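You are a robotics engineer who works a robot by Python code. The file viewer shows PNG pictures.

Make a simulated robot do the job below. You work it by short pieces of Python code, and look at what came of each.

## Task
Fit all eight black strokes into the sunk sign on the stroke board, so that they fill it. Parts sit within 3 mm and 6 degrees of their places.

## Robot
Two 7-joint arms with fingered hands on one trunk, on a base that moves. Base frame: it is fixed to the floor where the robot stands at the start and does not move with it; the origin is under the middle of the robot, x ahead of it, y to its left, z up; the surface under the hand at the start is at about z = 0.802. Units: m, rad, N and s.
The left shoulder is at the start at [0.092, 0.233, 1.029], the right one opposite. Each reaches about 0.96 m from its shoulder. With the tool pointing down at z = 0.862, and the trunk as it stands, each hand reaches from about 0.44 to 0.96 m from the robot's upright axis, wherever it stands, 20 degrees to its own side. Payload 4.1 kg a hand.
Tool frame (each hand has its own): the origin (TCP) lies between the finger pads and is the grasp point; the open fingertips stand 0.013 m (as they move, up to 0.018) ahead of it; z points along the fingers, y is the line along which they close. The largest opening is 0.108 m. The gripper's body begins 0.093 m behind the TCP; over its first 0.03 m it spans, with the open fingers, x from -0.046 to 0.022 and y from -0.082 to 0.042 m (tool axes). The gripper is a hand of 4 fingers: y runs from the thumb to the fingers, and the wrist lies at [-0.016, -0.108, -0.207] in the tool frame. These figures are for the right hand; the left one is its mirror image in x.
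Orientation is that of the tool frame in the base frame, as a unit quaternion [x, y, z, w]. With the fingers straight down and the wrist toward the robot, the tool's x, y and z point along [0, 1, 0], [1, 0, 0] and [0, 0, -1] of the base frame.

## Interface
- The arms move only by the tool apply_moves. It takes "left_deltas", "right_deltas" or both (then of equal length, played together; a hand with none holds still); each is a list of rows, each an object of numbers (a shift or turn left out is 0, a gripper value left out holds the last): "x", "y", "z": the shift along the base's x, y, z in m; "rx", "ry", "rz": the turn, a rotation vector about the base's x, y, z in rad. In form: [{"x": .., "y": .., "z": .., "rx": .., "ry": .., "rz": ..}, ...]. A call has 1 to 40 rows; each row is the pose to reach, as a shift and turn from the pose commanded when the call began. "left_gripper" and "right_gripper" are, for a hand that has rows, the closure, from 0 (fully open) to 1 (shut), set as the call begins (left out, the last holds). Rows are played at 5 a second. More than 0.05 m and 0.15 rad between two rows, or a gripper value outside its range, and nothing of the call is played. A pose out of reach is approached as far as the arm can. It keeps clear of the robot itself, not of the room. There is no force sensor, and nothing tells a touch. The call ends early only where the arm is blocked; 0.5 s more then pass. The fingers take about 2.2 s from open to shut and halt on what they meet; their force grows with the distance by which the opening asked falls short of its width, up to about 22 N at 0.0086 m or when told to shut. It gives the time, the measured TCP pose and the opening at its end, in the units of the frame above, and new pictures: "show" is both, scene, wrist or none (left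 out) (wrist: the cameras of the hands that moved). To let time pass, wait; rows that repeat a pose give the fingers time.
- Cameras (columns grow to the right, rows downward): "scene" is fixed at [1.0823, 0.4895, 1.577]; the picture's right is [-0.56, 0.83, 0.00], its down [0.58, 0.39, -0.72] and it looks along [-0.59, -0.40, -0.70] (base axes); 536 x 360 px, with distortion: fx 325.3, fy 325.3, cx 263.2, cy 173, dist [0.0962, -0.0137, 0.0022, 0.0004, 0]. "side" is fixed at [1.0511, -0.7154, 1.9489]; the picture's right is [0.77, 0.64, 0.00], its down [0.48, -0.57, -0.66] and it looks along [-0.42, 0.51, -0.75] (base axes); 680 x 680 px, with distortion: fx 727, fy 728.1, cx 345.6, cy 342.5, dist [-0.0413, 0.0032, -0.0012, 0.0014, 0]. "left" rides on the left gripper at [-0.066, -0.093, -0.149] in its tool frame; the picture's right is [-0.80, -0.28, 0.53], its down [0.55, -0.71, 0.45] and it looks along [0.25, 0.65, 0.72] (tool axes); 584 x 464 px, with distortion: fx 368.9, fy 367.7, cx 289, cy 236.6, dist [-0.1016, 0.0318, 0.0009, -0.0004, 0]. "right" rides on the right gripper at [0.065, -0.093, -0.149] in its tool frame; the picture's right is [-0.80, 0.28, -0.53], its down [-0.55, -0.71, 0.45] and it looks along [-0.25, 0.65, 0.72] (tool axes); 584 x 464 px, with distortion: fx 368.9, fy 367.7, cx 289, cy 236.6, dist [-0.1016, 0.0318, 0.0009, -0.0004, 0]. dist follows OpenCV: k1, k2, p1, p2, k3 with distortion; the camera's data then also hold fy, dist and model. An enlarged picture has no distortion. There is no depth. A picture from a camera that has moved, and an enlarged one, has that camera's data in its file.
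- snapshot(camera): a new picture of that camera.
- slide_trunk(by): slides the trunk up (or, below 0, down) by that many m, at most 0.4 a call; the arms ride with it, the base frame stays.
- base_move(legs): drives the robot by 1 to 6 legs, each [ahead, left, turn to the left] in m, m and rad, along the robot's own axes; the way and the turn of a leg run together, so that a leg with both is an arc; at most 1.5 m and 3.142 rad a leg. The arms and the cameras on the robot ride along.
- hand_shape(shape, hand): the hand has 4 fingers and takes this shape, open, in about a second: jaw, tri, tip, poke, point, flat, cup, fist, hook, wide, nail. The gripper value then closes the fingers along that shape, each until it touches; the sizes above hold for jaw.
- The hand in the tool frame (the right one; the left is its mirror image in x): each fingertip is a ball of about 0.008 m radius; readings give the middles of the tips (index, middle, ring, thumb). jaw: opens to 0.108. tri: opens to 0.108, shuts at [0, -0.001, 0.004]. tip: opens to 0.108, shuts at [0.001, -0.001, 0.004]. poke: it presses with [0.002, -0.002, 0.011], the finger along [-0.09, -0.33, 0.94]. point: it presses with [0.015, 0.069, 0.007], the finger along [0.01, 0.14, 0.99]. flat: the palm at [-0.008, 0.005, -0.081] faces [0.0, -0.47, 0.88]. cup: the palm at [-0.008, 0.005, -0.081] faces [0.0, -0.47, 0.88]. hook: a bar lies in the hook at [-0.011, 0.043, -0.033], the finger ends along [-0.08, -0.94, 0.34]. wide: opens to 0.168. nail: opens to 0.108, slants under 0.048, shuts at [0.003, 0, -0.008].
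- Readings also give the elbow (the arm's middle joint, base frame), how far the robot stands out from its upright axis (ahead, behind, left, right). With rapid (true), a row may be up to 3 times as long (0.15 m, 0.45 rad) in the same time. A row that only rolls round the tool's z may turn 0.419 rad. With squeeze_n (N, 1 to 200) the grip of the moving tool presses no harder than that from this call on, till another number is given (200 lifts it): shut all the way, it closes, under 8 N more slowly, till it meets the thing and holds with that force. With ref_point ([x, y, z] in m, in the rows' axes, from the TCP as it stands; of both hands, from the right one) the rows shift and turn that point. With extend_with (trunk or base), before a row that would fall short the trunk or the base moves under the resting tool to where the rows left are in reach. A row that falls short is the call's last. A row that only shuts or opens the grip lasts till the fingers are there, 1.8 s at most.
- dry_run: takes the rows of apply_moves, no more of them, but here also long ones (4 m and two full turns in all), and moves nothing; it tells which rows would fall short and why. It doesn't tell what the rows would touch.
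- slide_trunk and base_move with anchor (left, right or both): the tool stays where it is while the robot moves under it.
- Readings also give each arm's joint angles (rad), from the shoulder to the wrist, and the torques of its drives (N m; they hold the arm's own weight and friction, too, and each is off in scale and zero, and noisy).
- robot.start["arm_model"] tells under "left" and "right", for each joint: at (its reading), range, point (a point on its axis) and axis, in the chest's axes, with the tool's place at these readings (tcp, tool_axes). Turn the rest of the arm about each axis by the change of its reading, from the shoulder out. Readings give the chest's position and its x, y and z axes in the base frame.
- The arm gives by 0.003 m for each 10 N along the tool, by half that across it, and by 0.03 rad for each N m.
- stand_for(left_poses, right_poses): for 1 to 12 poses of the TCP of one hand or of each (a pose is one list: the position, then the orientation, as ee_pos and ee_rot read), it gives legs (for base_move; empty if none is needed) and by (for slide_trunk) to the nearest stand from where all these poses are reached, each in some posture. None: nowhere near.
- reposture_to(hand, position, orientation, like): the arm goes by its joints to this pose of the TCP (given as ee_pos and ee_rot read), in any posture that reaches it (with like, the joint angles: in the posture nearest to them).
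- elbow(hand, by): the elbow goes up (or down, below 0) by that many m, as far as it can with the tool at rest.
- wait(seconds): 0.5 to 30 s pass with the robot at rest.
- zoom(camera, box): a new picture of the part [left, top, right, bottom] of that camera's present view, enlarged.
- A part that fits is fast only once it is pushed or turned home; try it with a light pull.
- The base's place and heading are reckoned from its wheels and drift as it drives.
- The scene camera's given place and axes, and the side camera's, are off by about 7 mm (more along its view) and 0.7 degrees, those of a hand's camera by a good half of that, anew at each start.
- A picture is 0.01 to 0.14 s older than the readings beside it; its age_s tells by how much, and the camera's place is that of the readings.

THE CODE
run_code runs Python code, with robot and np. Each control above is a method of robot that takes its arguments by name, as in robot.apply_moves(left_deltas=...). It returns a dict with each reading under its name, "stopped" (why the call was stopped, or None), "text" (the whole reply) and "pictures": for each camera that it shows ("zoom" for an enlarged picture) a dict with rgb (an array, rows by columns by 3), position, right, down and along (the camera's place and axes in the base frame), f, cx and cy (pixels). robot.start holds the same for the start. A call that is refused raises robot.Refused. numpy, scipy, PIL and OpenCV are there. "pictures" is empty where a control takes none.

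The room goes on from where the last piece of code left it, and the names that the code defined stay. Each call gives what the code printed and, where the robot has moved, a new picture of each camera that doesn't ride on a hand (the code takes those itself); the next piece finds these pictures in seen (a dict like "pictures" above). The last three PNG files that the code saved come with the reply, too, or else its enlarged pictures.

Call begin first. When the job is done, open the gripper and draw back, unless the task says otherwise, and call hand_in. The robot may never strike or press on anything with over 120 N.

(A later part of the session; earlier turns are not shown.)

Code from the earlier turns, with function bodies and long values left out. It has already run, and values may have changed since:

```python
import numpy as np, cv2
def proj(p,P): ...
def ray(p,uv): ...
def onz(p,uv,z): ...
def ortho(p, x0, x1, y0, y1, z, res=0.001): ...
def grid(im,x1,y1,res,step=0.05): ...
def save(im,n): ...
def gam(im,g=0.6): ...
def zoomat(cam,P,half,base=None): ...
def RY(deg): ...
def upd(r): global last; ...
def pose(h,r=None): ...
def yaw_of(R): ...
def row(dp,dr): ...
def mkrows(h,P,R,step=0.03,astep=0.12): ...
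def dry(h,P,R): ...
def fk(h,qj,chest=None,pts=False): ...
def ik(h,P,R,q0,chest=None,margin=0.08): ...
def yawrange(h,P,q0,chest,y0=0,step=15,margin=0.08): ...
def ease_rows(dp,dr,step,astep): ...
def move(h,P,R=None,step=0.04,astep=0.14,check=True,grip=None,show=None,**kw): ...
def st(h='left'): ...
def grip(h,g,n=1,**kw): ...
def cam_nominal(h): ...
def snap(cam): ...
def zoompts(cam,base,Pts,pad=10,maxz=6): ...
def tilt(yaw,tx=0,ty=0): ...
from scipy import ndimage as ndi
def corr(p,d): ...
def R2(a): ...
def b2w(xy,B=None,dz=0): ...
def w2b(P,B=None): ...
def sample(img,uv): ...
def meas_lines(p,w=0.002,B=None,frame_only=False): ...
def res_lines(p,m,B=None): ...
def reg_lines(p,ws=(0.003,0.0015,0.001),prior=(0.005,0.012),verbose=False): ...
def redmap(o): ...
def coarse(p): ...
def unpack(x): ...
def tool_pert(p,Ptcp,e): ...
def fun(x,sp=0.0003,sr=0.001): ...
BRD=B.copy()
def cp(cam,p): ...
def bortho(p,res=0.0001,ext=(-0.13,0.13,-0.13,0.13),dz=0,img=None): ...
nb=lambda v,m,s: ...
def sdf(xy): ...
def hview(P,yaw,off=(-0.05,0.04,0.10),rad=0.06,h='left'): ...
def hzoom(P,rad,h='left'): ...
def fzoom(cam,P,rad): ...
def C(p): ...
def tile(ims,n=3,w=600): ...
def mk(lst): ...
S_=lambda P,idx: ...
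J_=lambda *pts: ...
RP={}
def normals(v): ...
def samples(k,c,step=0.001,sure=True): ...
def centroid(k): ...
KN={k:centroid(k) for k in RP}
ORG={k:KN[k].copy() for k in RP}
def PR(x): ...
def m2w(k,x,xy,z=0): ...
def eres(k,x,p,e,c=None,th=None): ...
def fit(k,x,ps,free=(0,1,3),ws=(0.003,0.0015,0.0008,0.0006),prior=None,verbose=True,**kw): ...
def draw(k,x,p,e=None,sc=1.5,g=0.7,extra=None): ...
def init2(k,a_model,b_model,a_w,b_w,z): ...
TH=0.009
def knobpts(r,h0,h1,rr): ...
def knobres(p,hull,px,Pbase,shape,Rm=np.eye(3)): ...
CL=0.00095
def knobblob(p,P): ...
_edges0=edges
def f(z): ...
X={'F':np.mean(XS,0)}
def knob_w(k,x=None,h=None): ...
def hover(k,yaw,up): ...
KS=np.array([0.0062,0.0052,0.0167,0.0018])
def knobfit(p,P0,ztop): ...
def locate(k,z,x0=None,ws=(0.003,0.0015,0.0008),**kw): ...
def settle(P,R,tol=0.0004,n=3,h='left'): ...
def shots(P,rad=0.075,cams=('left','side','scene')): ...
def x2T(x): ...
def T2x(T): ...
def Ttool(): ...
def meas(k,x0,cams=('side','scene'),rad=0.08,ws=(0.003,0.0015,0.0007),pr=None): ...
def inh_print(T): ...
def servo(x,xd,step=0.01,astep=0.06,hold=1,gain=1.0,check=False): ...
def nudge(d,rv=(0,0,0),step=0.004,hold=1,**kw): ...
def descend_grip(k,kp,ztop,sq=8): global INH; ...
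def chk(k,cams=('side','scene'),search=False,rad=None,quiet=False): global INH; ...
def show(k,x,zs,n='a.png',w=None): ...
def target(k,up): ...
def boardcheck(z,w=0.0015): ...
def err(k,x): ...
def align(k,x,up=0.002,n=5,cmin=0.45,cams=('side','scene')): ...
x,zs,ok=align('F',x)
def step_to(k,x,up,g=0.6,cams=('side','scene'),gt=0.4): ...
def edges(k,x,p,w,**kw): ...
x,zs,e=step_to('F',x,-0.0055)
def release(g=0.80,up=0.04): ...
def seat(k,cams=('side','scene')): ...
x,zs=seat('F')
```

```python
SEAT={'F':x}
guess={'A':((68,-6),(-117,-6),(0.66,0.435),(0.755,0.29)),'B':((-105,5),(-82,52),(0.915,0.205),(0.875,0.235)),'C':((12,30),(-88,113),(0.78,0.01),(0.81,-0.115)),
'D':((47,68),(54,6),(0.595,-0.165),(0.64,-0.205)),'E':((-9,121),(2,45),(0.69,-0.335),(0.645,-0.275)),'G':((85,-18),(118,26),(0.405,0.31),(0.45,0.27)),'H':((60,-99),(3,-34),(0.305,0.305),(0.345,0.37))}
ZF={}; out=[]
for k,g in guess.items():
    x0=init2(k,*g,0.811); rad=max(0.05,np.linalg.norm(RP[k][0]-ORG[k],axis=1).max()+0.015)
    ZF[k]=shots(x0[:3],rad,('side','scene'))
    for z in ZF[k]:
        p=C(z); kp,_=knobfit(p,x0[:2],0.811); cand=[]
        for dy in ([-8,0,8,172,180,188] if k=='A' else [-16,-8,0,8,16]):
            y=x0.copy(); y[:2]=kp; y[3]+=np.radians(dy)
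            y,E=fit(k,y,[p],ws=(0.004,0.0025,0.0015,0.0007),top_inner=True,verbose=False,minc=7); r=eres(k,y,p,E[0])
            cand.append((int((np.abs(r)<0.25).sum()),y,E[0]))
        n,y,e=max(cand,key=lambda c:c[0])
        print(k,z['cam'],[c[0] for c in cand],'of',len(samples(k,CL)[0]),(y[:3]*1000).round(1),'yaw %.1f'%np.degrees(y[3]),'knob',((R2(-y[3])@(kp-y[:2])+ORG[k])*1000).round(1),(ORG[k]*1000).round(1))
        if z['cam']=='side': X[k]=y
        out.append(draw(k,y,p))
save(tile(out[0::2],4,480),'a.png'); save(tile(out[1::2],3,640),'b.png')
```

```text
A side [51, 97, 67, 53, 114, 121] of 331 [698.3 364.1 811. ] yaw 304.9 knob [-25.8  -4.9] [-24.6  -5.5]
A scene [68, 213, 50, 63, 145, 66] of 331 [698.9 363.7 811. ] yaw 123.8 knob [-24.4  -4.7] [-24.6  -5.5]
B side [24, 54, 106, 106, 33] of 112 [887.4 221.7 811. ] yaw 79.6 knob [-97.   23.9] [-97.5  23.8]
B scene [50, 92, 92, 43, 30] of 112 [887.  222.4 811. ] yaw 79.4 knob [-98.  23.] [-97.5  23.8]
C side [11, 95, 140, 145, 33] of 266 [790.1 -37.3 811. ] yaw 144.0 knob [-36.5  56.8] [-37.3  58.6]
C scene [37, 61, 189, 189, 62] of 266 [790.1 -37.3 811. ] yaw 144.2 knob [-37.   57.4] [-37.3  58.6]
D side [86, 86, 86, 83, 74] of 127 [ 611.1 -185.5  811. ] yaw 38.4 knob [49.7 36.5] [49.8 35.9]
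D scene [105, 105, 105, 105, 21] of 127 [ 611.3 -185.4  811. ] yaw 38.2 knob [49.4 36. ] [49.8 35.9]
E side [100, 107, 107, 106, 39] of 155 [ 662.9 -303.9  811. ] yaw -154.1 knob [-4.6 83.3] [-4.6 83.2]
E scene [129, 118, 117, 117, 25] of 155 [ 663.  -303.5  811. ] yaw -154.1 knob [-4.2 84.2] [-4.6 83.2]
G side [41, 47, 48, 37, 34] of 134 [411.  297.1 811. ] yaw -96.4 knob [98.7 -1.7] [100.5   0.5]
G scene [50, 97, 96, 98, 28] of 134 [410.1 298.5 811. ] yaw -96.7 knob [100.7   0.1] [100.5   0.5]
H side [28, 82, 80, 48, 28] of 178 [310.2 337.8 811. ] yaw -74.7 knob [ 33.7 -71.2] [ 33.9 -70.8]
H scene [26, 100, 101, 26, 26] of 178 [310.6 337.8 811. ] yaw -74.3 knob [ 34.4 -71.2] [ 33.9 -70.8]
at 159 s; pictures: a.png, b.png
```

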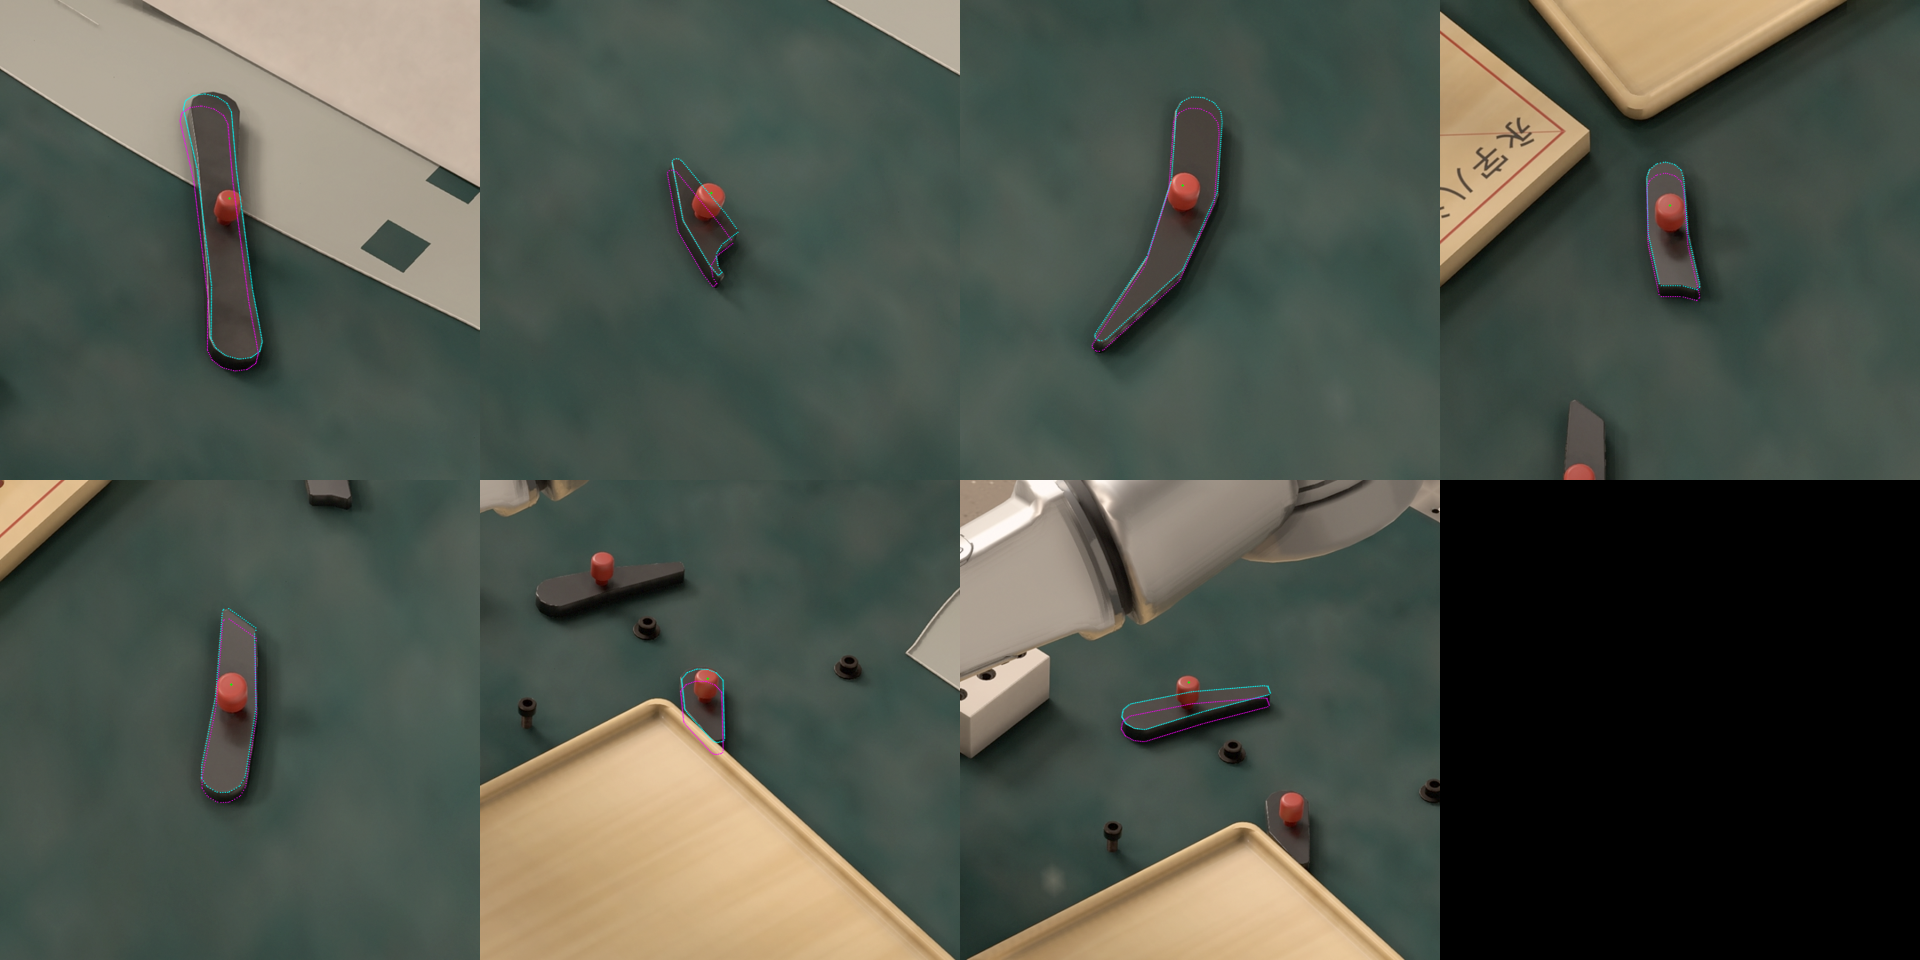

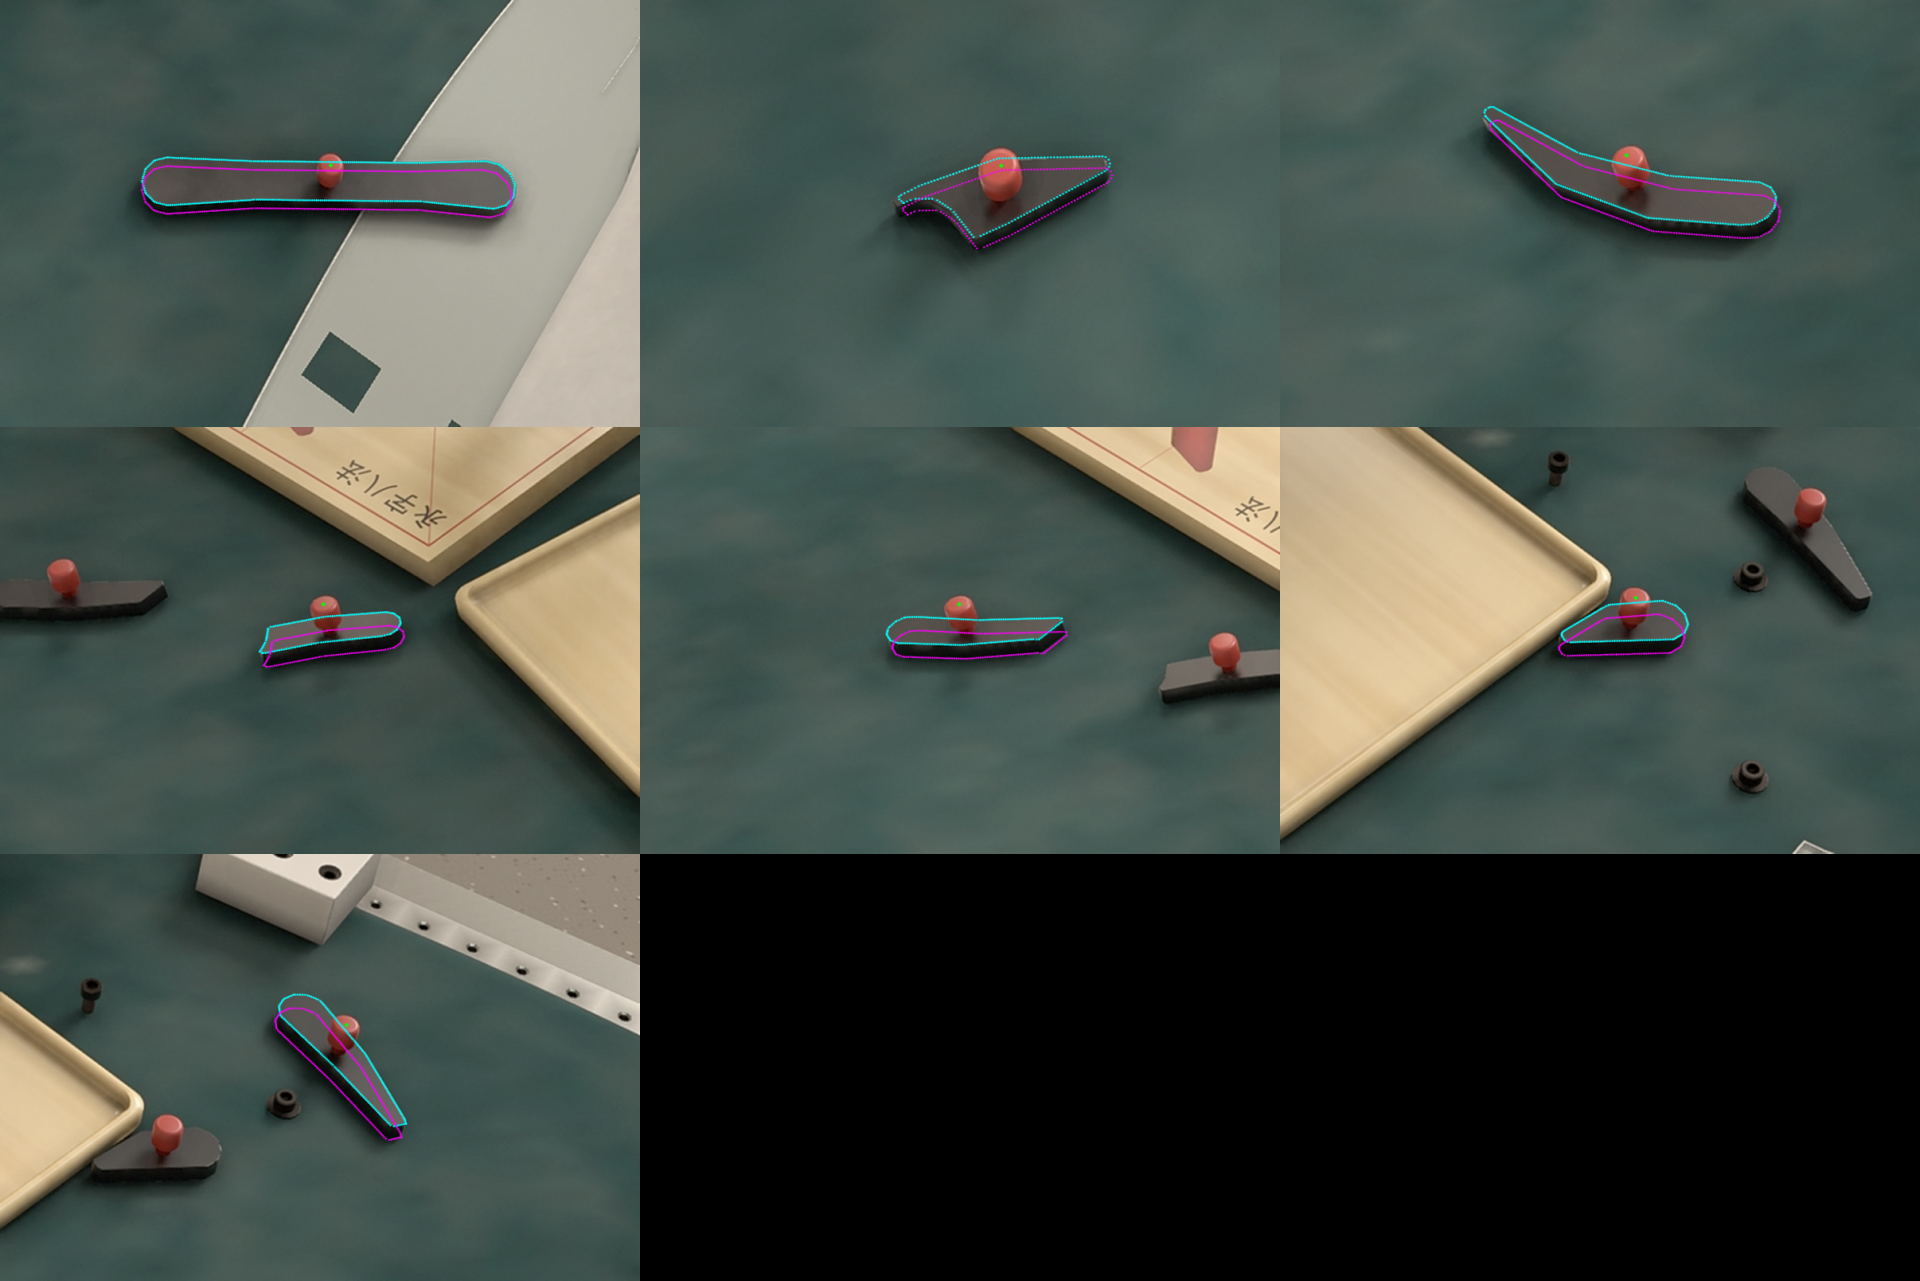

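```python
KN['C']=np.array([-0.0368,0.0571]); KN['A']=np.array([-0.0245,-0.005])
X['A']=np.array([0.6989,0.3637,0.811,np.radians(123.8),0,0])
grip('left',0.74,2)
move('left',[0.62,0.1,0.95],RY(-20)); st()
z=hview(np.r_[X['A'][:3]],20,off=(-0.06,0.04,0.13),rad=0.10); st(); p=C(z); out=[]
for dy in(0,180):
    y=X['A'].copy(); y[3]+=np.radians(dy)
    y,E=fit('A',y,[p],free=(0,1,2,3),ws=(0.004,0.0025,0.0015,0.0007),top_inner=True,minc=7); out.append(draw('A',y,p,sc=2.5))
save(tile(out,2,950),'a.png')
```

```text
left [0.6181 0.1012 0.9503] yaw -19.95 tilt(-0.09,-0.07) w 0.0282 q [ 1.79  1.13 -1.49  2.16  1.29 -1.09  1.21] elb [0.3652, 0.4588, 1.1697] chest [0.0029, -0.001, 1.0056] t 163.5
left [0.6419 0.4028 0.9406] yaw 20.20 tilt(-0.25,0.04) w 0.0282 q [ 1.69  1.55 -1.59  2.06  1.23 -1.2   1.32] elb [0.241, 0.5644, 1.1513] chest [0.0021, -0.0007, 1.0062] t 166.8
A xyz [715.1  362.38 783.9 ] yaw/tilt [123.23   0.     0.  ] n [180] of 331 mad [0.08]
A xyz [717.91 360.91 778.41] yaw/tilt [303.76   0.     0.  ] n [151] of 331 mad [0.2]
at 167 s; pictures: scene, side, a.png
```

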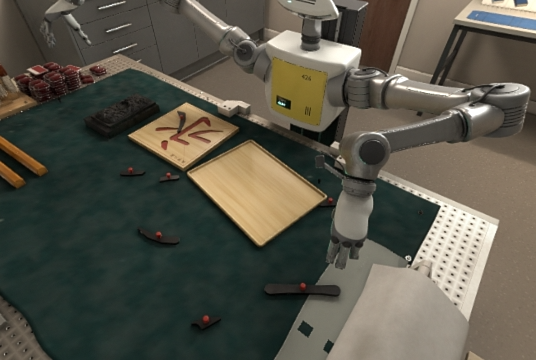

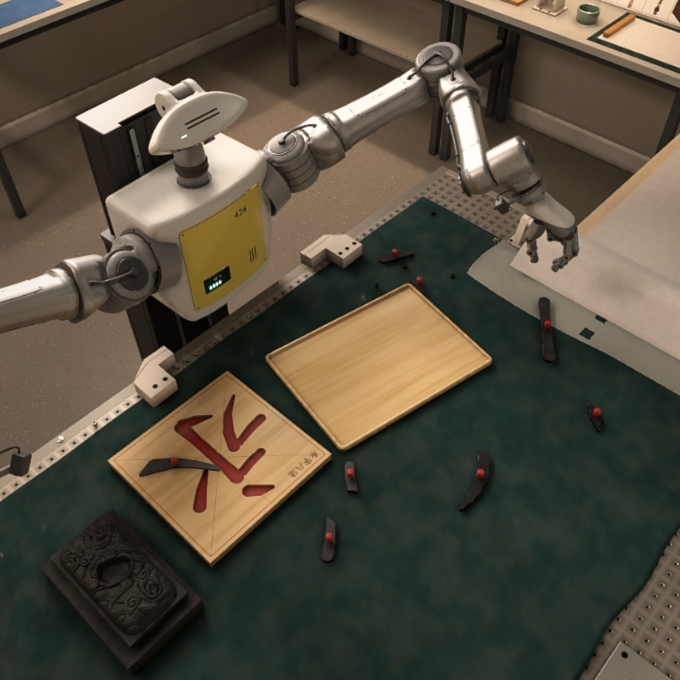

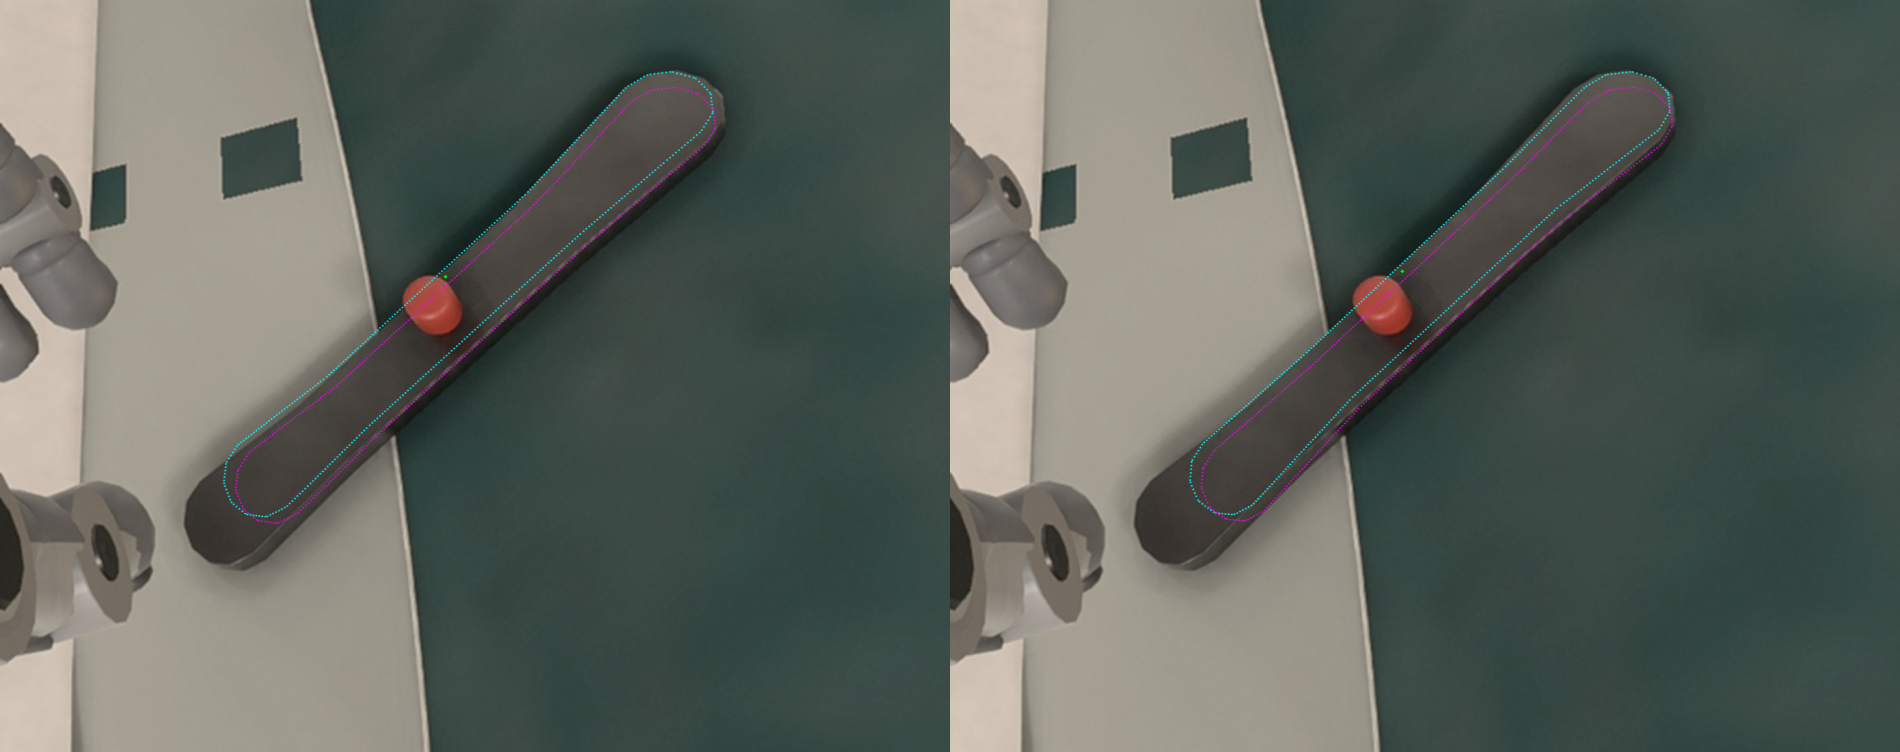

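```python
out=[]
for dy in(0,180):
    y=X['A'].copy(); y[3]+=np.radians(dy)
    y,E=fit('A',y,[p],ws=(0.003,0.0015,0.0007),top_inner=True,minc=7); out.append(draw('A',y,p,sc=2.5))
save(tile(out,2,950),'a.png')
def prepick(k,yaw,ztop=None):
    hover(k,yaw,0.06); hover(k,yaw,0.028); upd(robot.wait(seconds=0.5)); st()
    z=hzoom(knob_w(k),0.05); kp,e=knobfit(C(z),knob_w(k),X[k][2])
    print('knob',(kp*1000).round(1),'expected',(knob_w(k)*1000).round(1),'res %.2f'%e)
    return z,kp,e
z,kp,e=prepick('A',40)
save(draw('A',X['A'],C(z),extra=knobpts(*KS)[::5]+np.r_[kp,0.811]),'b.png')
```

```text
A xyz [698.48 364.91 811.  ] yaw/tilt [124.93   0.     0.  ] n [53] of 331 mad [0.31]
A xyz [699.16 365.   811.  ] yaw/tilt [304.05   0.     0.  ] n [85] of 331 mad [0.25]
left [0.6962 0.3628 0.8545] yaw 40.20 tilt(0.31,-0.14) w 0.0282 q [ 1.59  1.27 -1.66  1.92  1.07 -1.35  1.8 ] elb [0.3383, 0.5187, 1.1201] chest [0.0041, -0.0024, 1.008] t 169.3
knob [696.5 364.2] expected [698.4 363.6 822.5] res 0.18
at 169 s; pictures: scene, side, a.png, b.png
```

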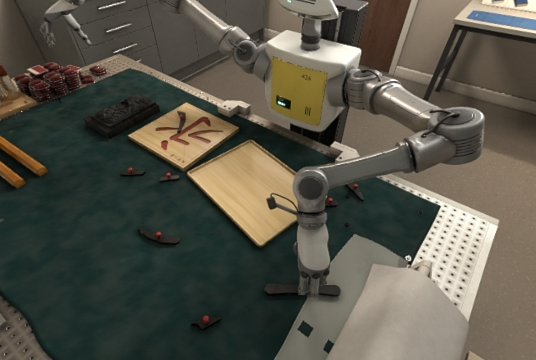

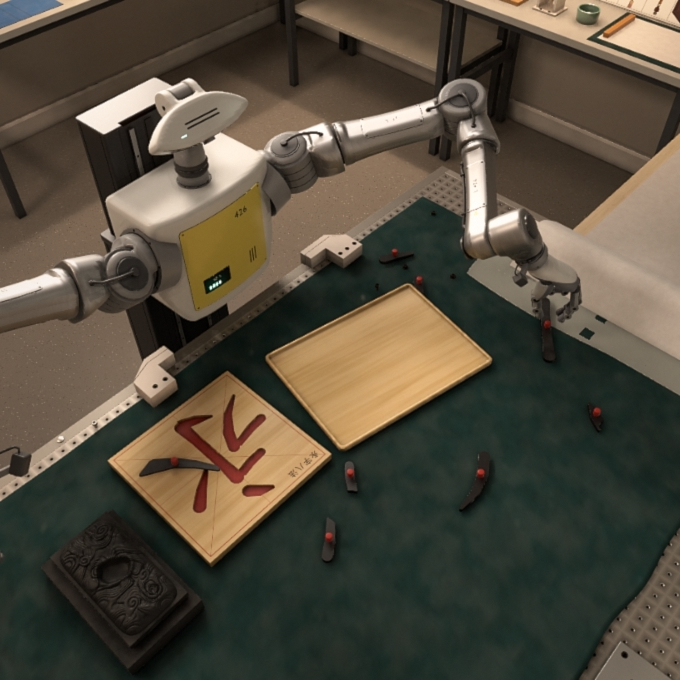

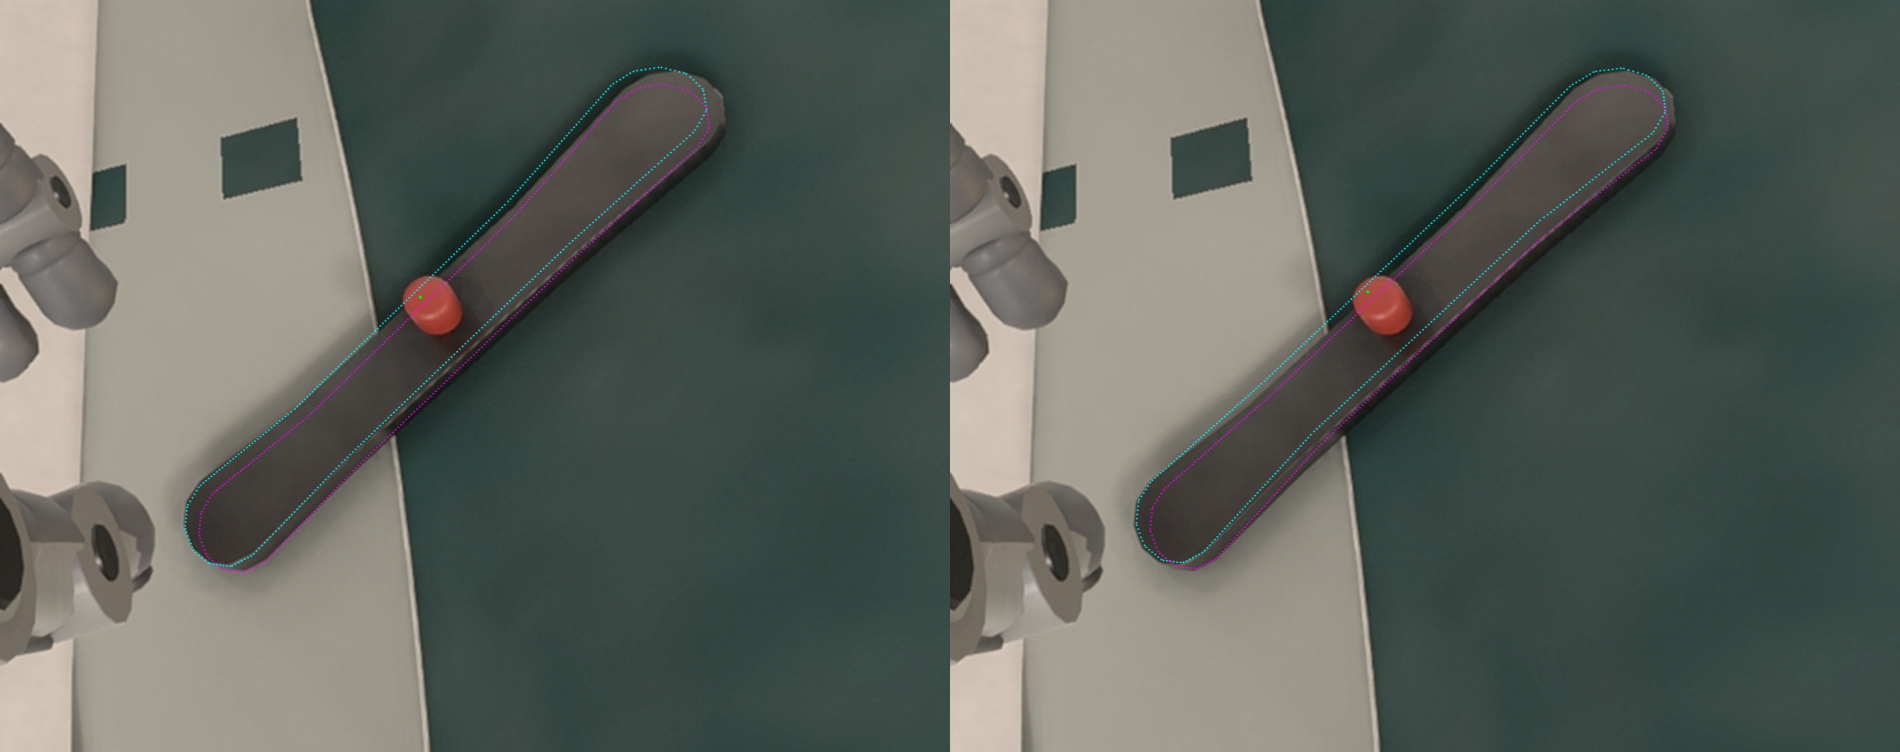

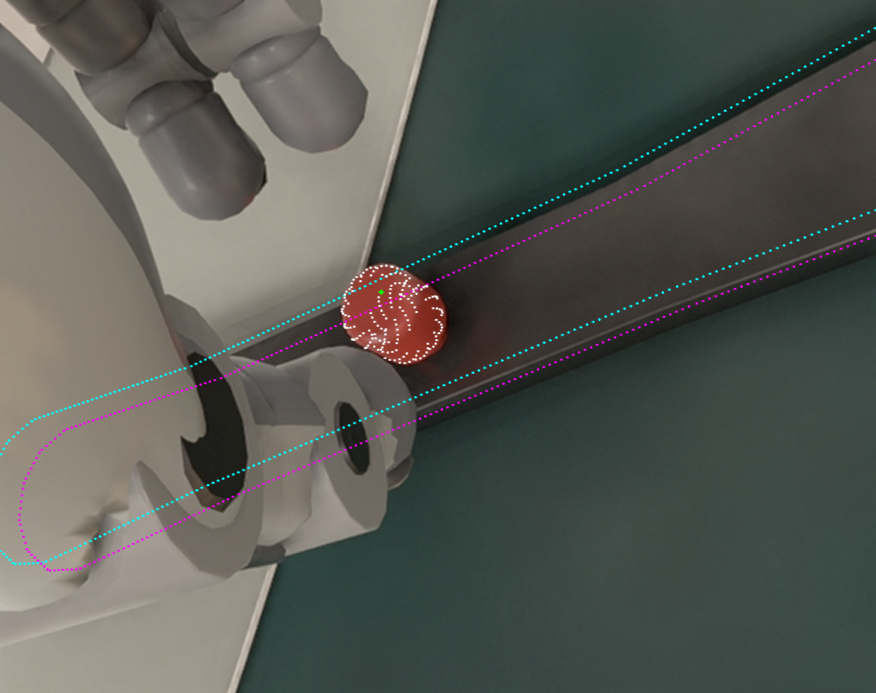

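```python
import inspect
def _edges0(k,x,p,w,top_inner=False,c=None,th=None,mask=None,minc=12,grayf=True):
    c=CL if c is None else c; th=TH if th is None else th
    Ps,Ns=samples(k,c); Rm=PR(x); Nw=np.c_[Ns,np.zeros(len(Ns))]@Rm.T
    vd=p['position']-m2w(k,x,Ps); vd/=np.linalg.norm(vd,axis=1,keepdims=True)
    fac=(vd*Nw).sum(1); lev=np.where(fac>0,-1.,0.); idx=np.arange(len(Ps))
    if top_inner:
        j=np.where(fac>0.25)[0]; idx=np.r_[idx,j]; lev=np.r_[lev,np.zeros(len(j))]
    Ps,Ns=Ps[idx],Ns[idx]; Ts=np.c_[-Ns[:,1],Ns[:,0]]; inner=(fac[idx]>0)&(lev==0)
    mmpx=np.linalg.norm(p['position']-x[:3])/p['f']; dstep=min(0.0001,mmpx/2); pad=int(max(3*mmpx,0.0006)/dstep)
    nn=int(w/dstep); ds=np.arange(-nn-pad,nn+pad+1)*dstep; al=np.linspace(-0.0004,0.0004,3)
    XY=Ps[:,None,None,:]+al[None,:,None,None]*Ts[:,None,None,:]+ds[None,None,:,None]*Ns[:,None,None,:]
    uv=proj(p,m2w(k,x,XY,np.broadcast_to((lev*th)[:,None,None],XY.shape[:-1])))
    H,W=p['rgb'].shape[:2]; inside=((uv[...,0]>1)&(uv[...,0]<W-2)&(uv[...,1]>1)&(uv[...,1]<H-2)).all((1,2))
    v=sample(p['rgb'].astype(np.float32),uv).mean(1); sg=max(0.8*mmpx,0.00012)/dstep
    g3=ndi.gaussian_filter1d(v,sg,axis=1,order=1)*sg*2.5; chrom=g3-g3.mean(-1,keepdims=True)
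    g=np.sqrt((g3**2).sum(-1)+6*(chrom**2).sum(-1)); out=[]
    gray=lambda c:abs(c[0]-c[2])<0.2*c.max()+4 and c[1]<c[0]+4
    for i in np.where(inside)[0]:
        gi=g[i]*np.exp(-0.5*(ds/(1.2*w))**2); j=pad+np.argmax(gi[pad:-pad])
        if j<=pad or j>=len(ds)-pad-1 or g[i,j]<minc: continue
        ci=v[i,j-pad]; co=v[i,j+pad]
        if ci[0]>1.9*ci[1]+10: continue
        if not inner[i]:
            if grayf and gray(co) and co.max()>45 and not(co.min()>120 and ci.max()<90): continue
            if ci[0]-ci[2]>45 or ci[1]>ci[0]+6: continue
        a,b,cc=g[i,j-1:j+2]; o=np.clip(0.5*(a-cc)/(a-2*b+cc-1e-9),-1,1); off=ds[j]+o*dstep
        u=proj(p,m2w(k,x,Ps[i]+off*Ns[i],lev[i]*th))
        out.append([*(Ps[i]+c*Ns[i]),*Ns[i],lev[i],*u,0,0,0,g[i,j]])
    out=np.array(out).reshape(-1,11)
    if len(out): out[:,7:10]=ray(p,out[:,5:7])
    return out
kq,_=knobfit(p,knob_w('A'),0.811)
for dy in(0,180):
    y=X['A'].copy(); y[3]+=np.radians(dy); y[:2]+=kq-knob_w('A',y)[:2]
    y,E=fit('A',y,[p],ws=(0.0015,0.001),top_inner=True,minc=7,grayf=False)
    y,E=fit('A',y,[p],free=(0,1,2,3),ws=(0.001,0.0006),top_inner=True,minc=7,grayf=False)
```

```text
A xyz [697.31 364.07 811.  ] yaw/tilt [123.49   0.     0.  ] n [215] of 331 mad [0.29]
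A xyz [695.75 361.07 817.49] yaw/tilt [123.34   0.     0.  ] n [312] of 331 mad [0.08]
A xyz [696.69 364.02 811.  ] yaw/tilt [303.18   0.     0.  ] n [140] of 331 mad [0.43]
A xyz [696.19 363.66 811.95] yaw/tilt [302.76   0.     0.  ] n [192] of 331 mad [0.21]
at 169 s; pictures: none, as the robot has not moved
```

```python
y,E=fit('A',X['A'],[C(q) for q in ZF['A']],free=range(6),ws=(0.002,0.001,0.0006),top_inner=True,minc=7,grayf=False)
o=[draw('A',y,C(q),e) for q,e in zip(ZF['A'],E)]
y=X['A'].copy(); y[:2]=[0.6968,0.3630]; y[3]=np.radians(123.4)
y,E=fit('A',y,[p],free=(0,1,2,3),ws=(0.002,0.002,0.001,0.0006),top_inner=True,minc=7,grayf=False,prior=[.005,.005,.005,.1,.1,.1])
save(tile(o,2,900),'a.png'); save(draw('A',y,p,E[0],sc=2.5),'b.png')
```

```text
A xyz [699.43 363.91 812.33] yaw/tilt [123.57  -0.74   2.07] n [197, 334] of 331 mad [0.11, 0.09]
A xyz [695.76 361.11 817.4 ] yaw/tilt [123.33   0.     0.  ] n [308] of 331 mad [0.09]
at 169 s; pictures: a.png, b.png
```

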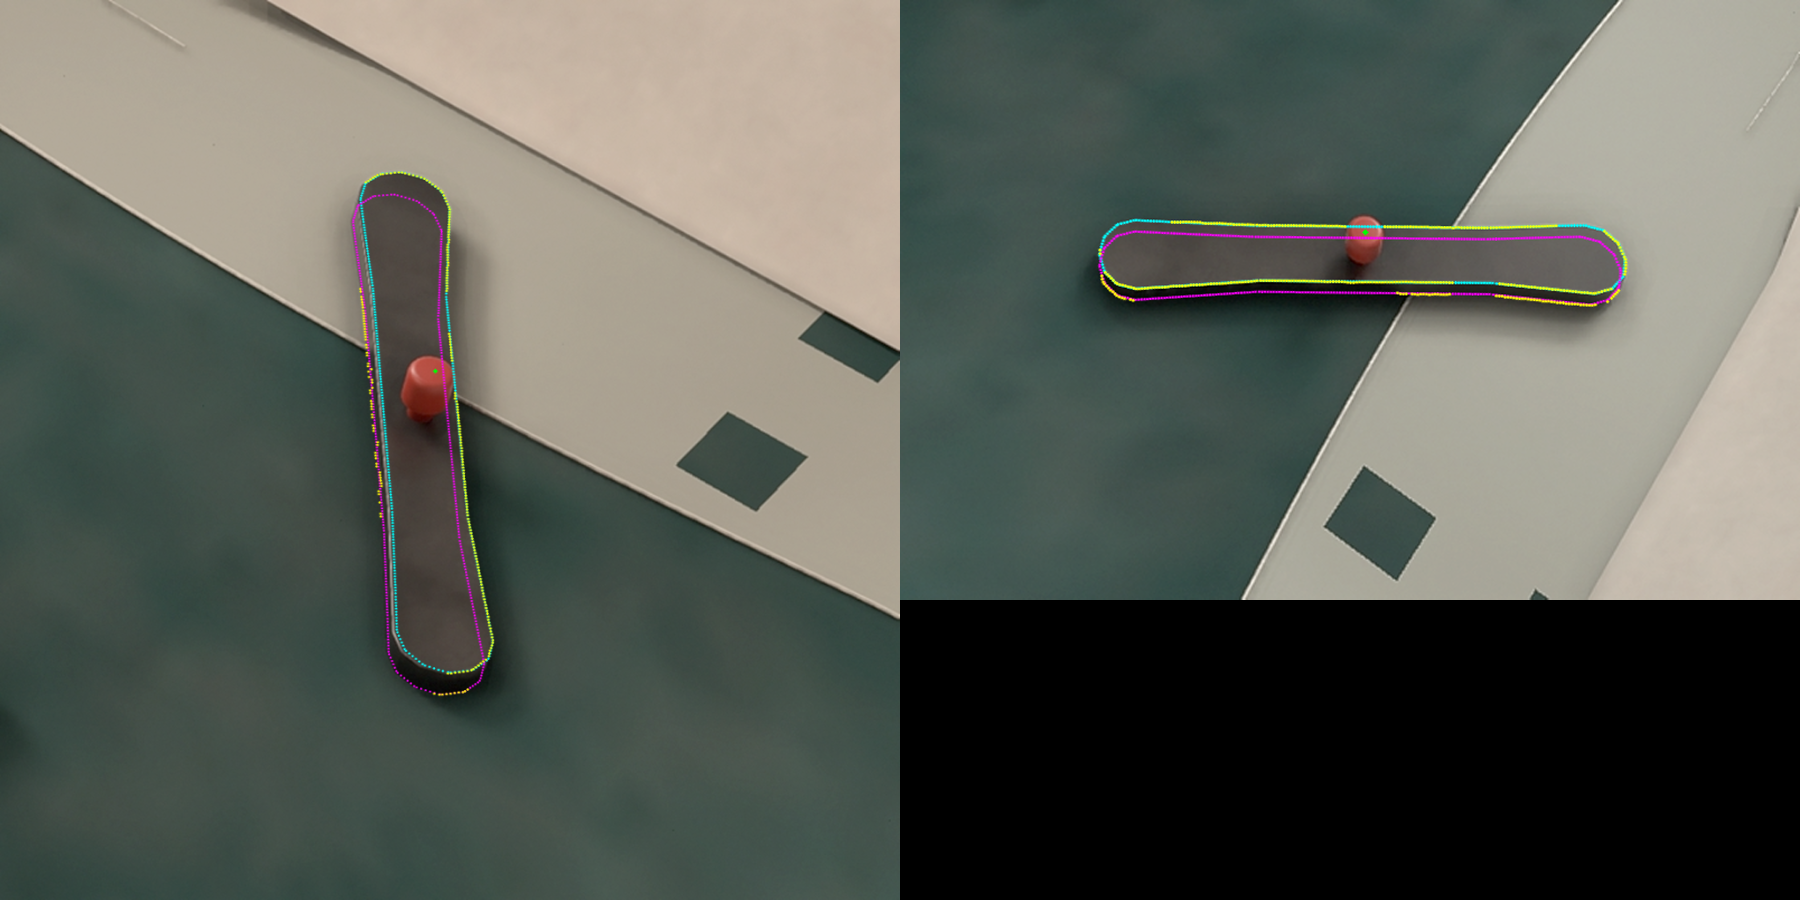

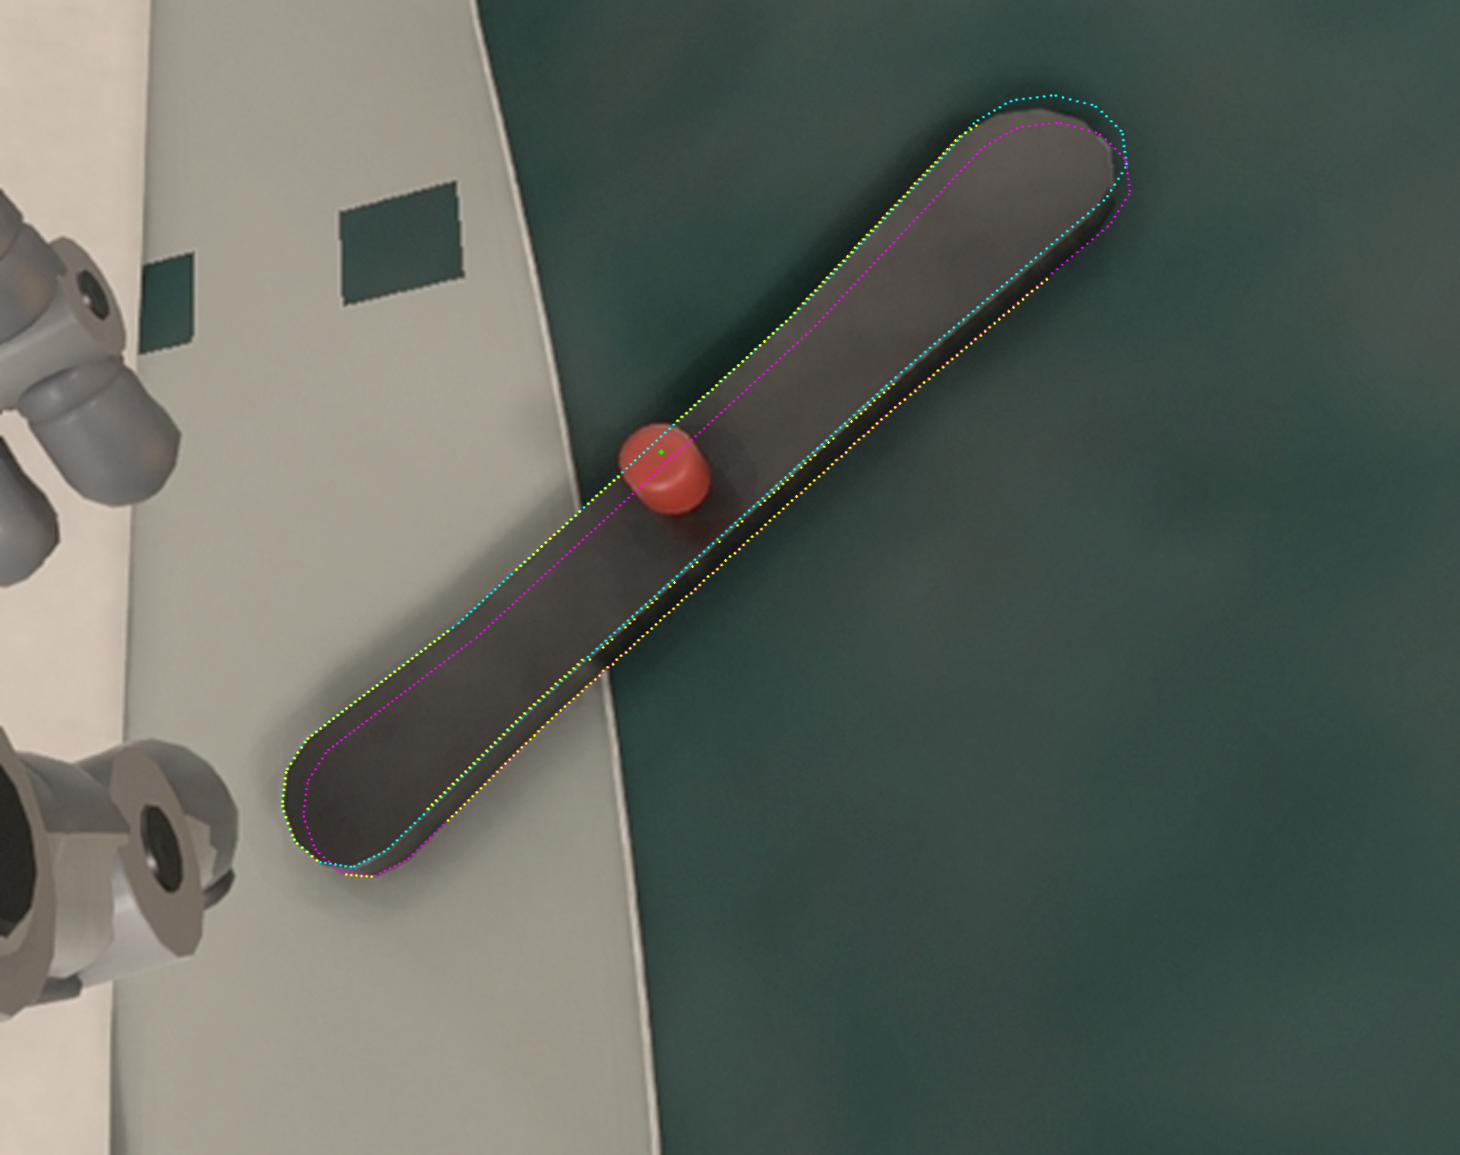

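```python
X['A'][:2]+=kp-knob_w('A')[:2]
descend_grip('A',kp,0.811)
nudge([0,0,0.015],step=0.006,hold=2)
z=hzoom(knob_w('A'),0.05); save(z['rgb'],'b.png')
nudge([0,0,0.04],step=0.012,hold=1)
move('left',[0.58,0.10,0.88],RY(-70),step=0.03,astep=0.1); st()
x,zs=chk('A',search=True); show('A',x,zs)
```

```text
at grip [ 3.1021 -0.2886 -0.8023]
0.0042 [[-0.0097, 0.006, 0.004], [0.0099, 0.0082, 0.004], [0.0265, -0.0057, -0.0689], [-0.0003, -0.0135, 0.0027]]
left [0.5804 0.0987 0.8798] yaw -69.72 tilt(-0.02,0.11) w 0.0032 q [ 1.68  1.18 -1.5   2.12  1.78 -0.74  0.04] elb [0.3595, 0.4867, 1.1405] chest [0.0038, -0.002, 1.0066] t 183.2
A t 183.2 xyz [581.37 101.45 865.88] rot [20.08  3.22 -0.06] n [378, 196] of 331 inhand [ 1.9 -2.2 13.9]
at 183 s; pictures: scene, side, b.png, a.png
```

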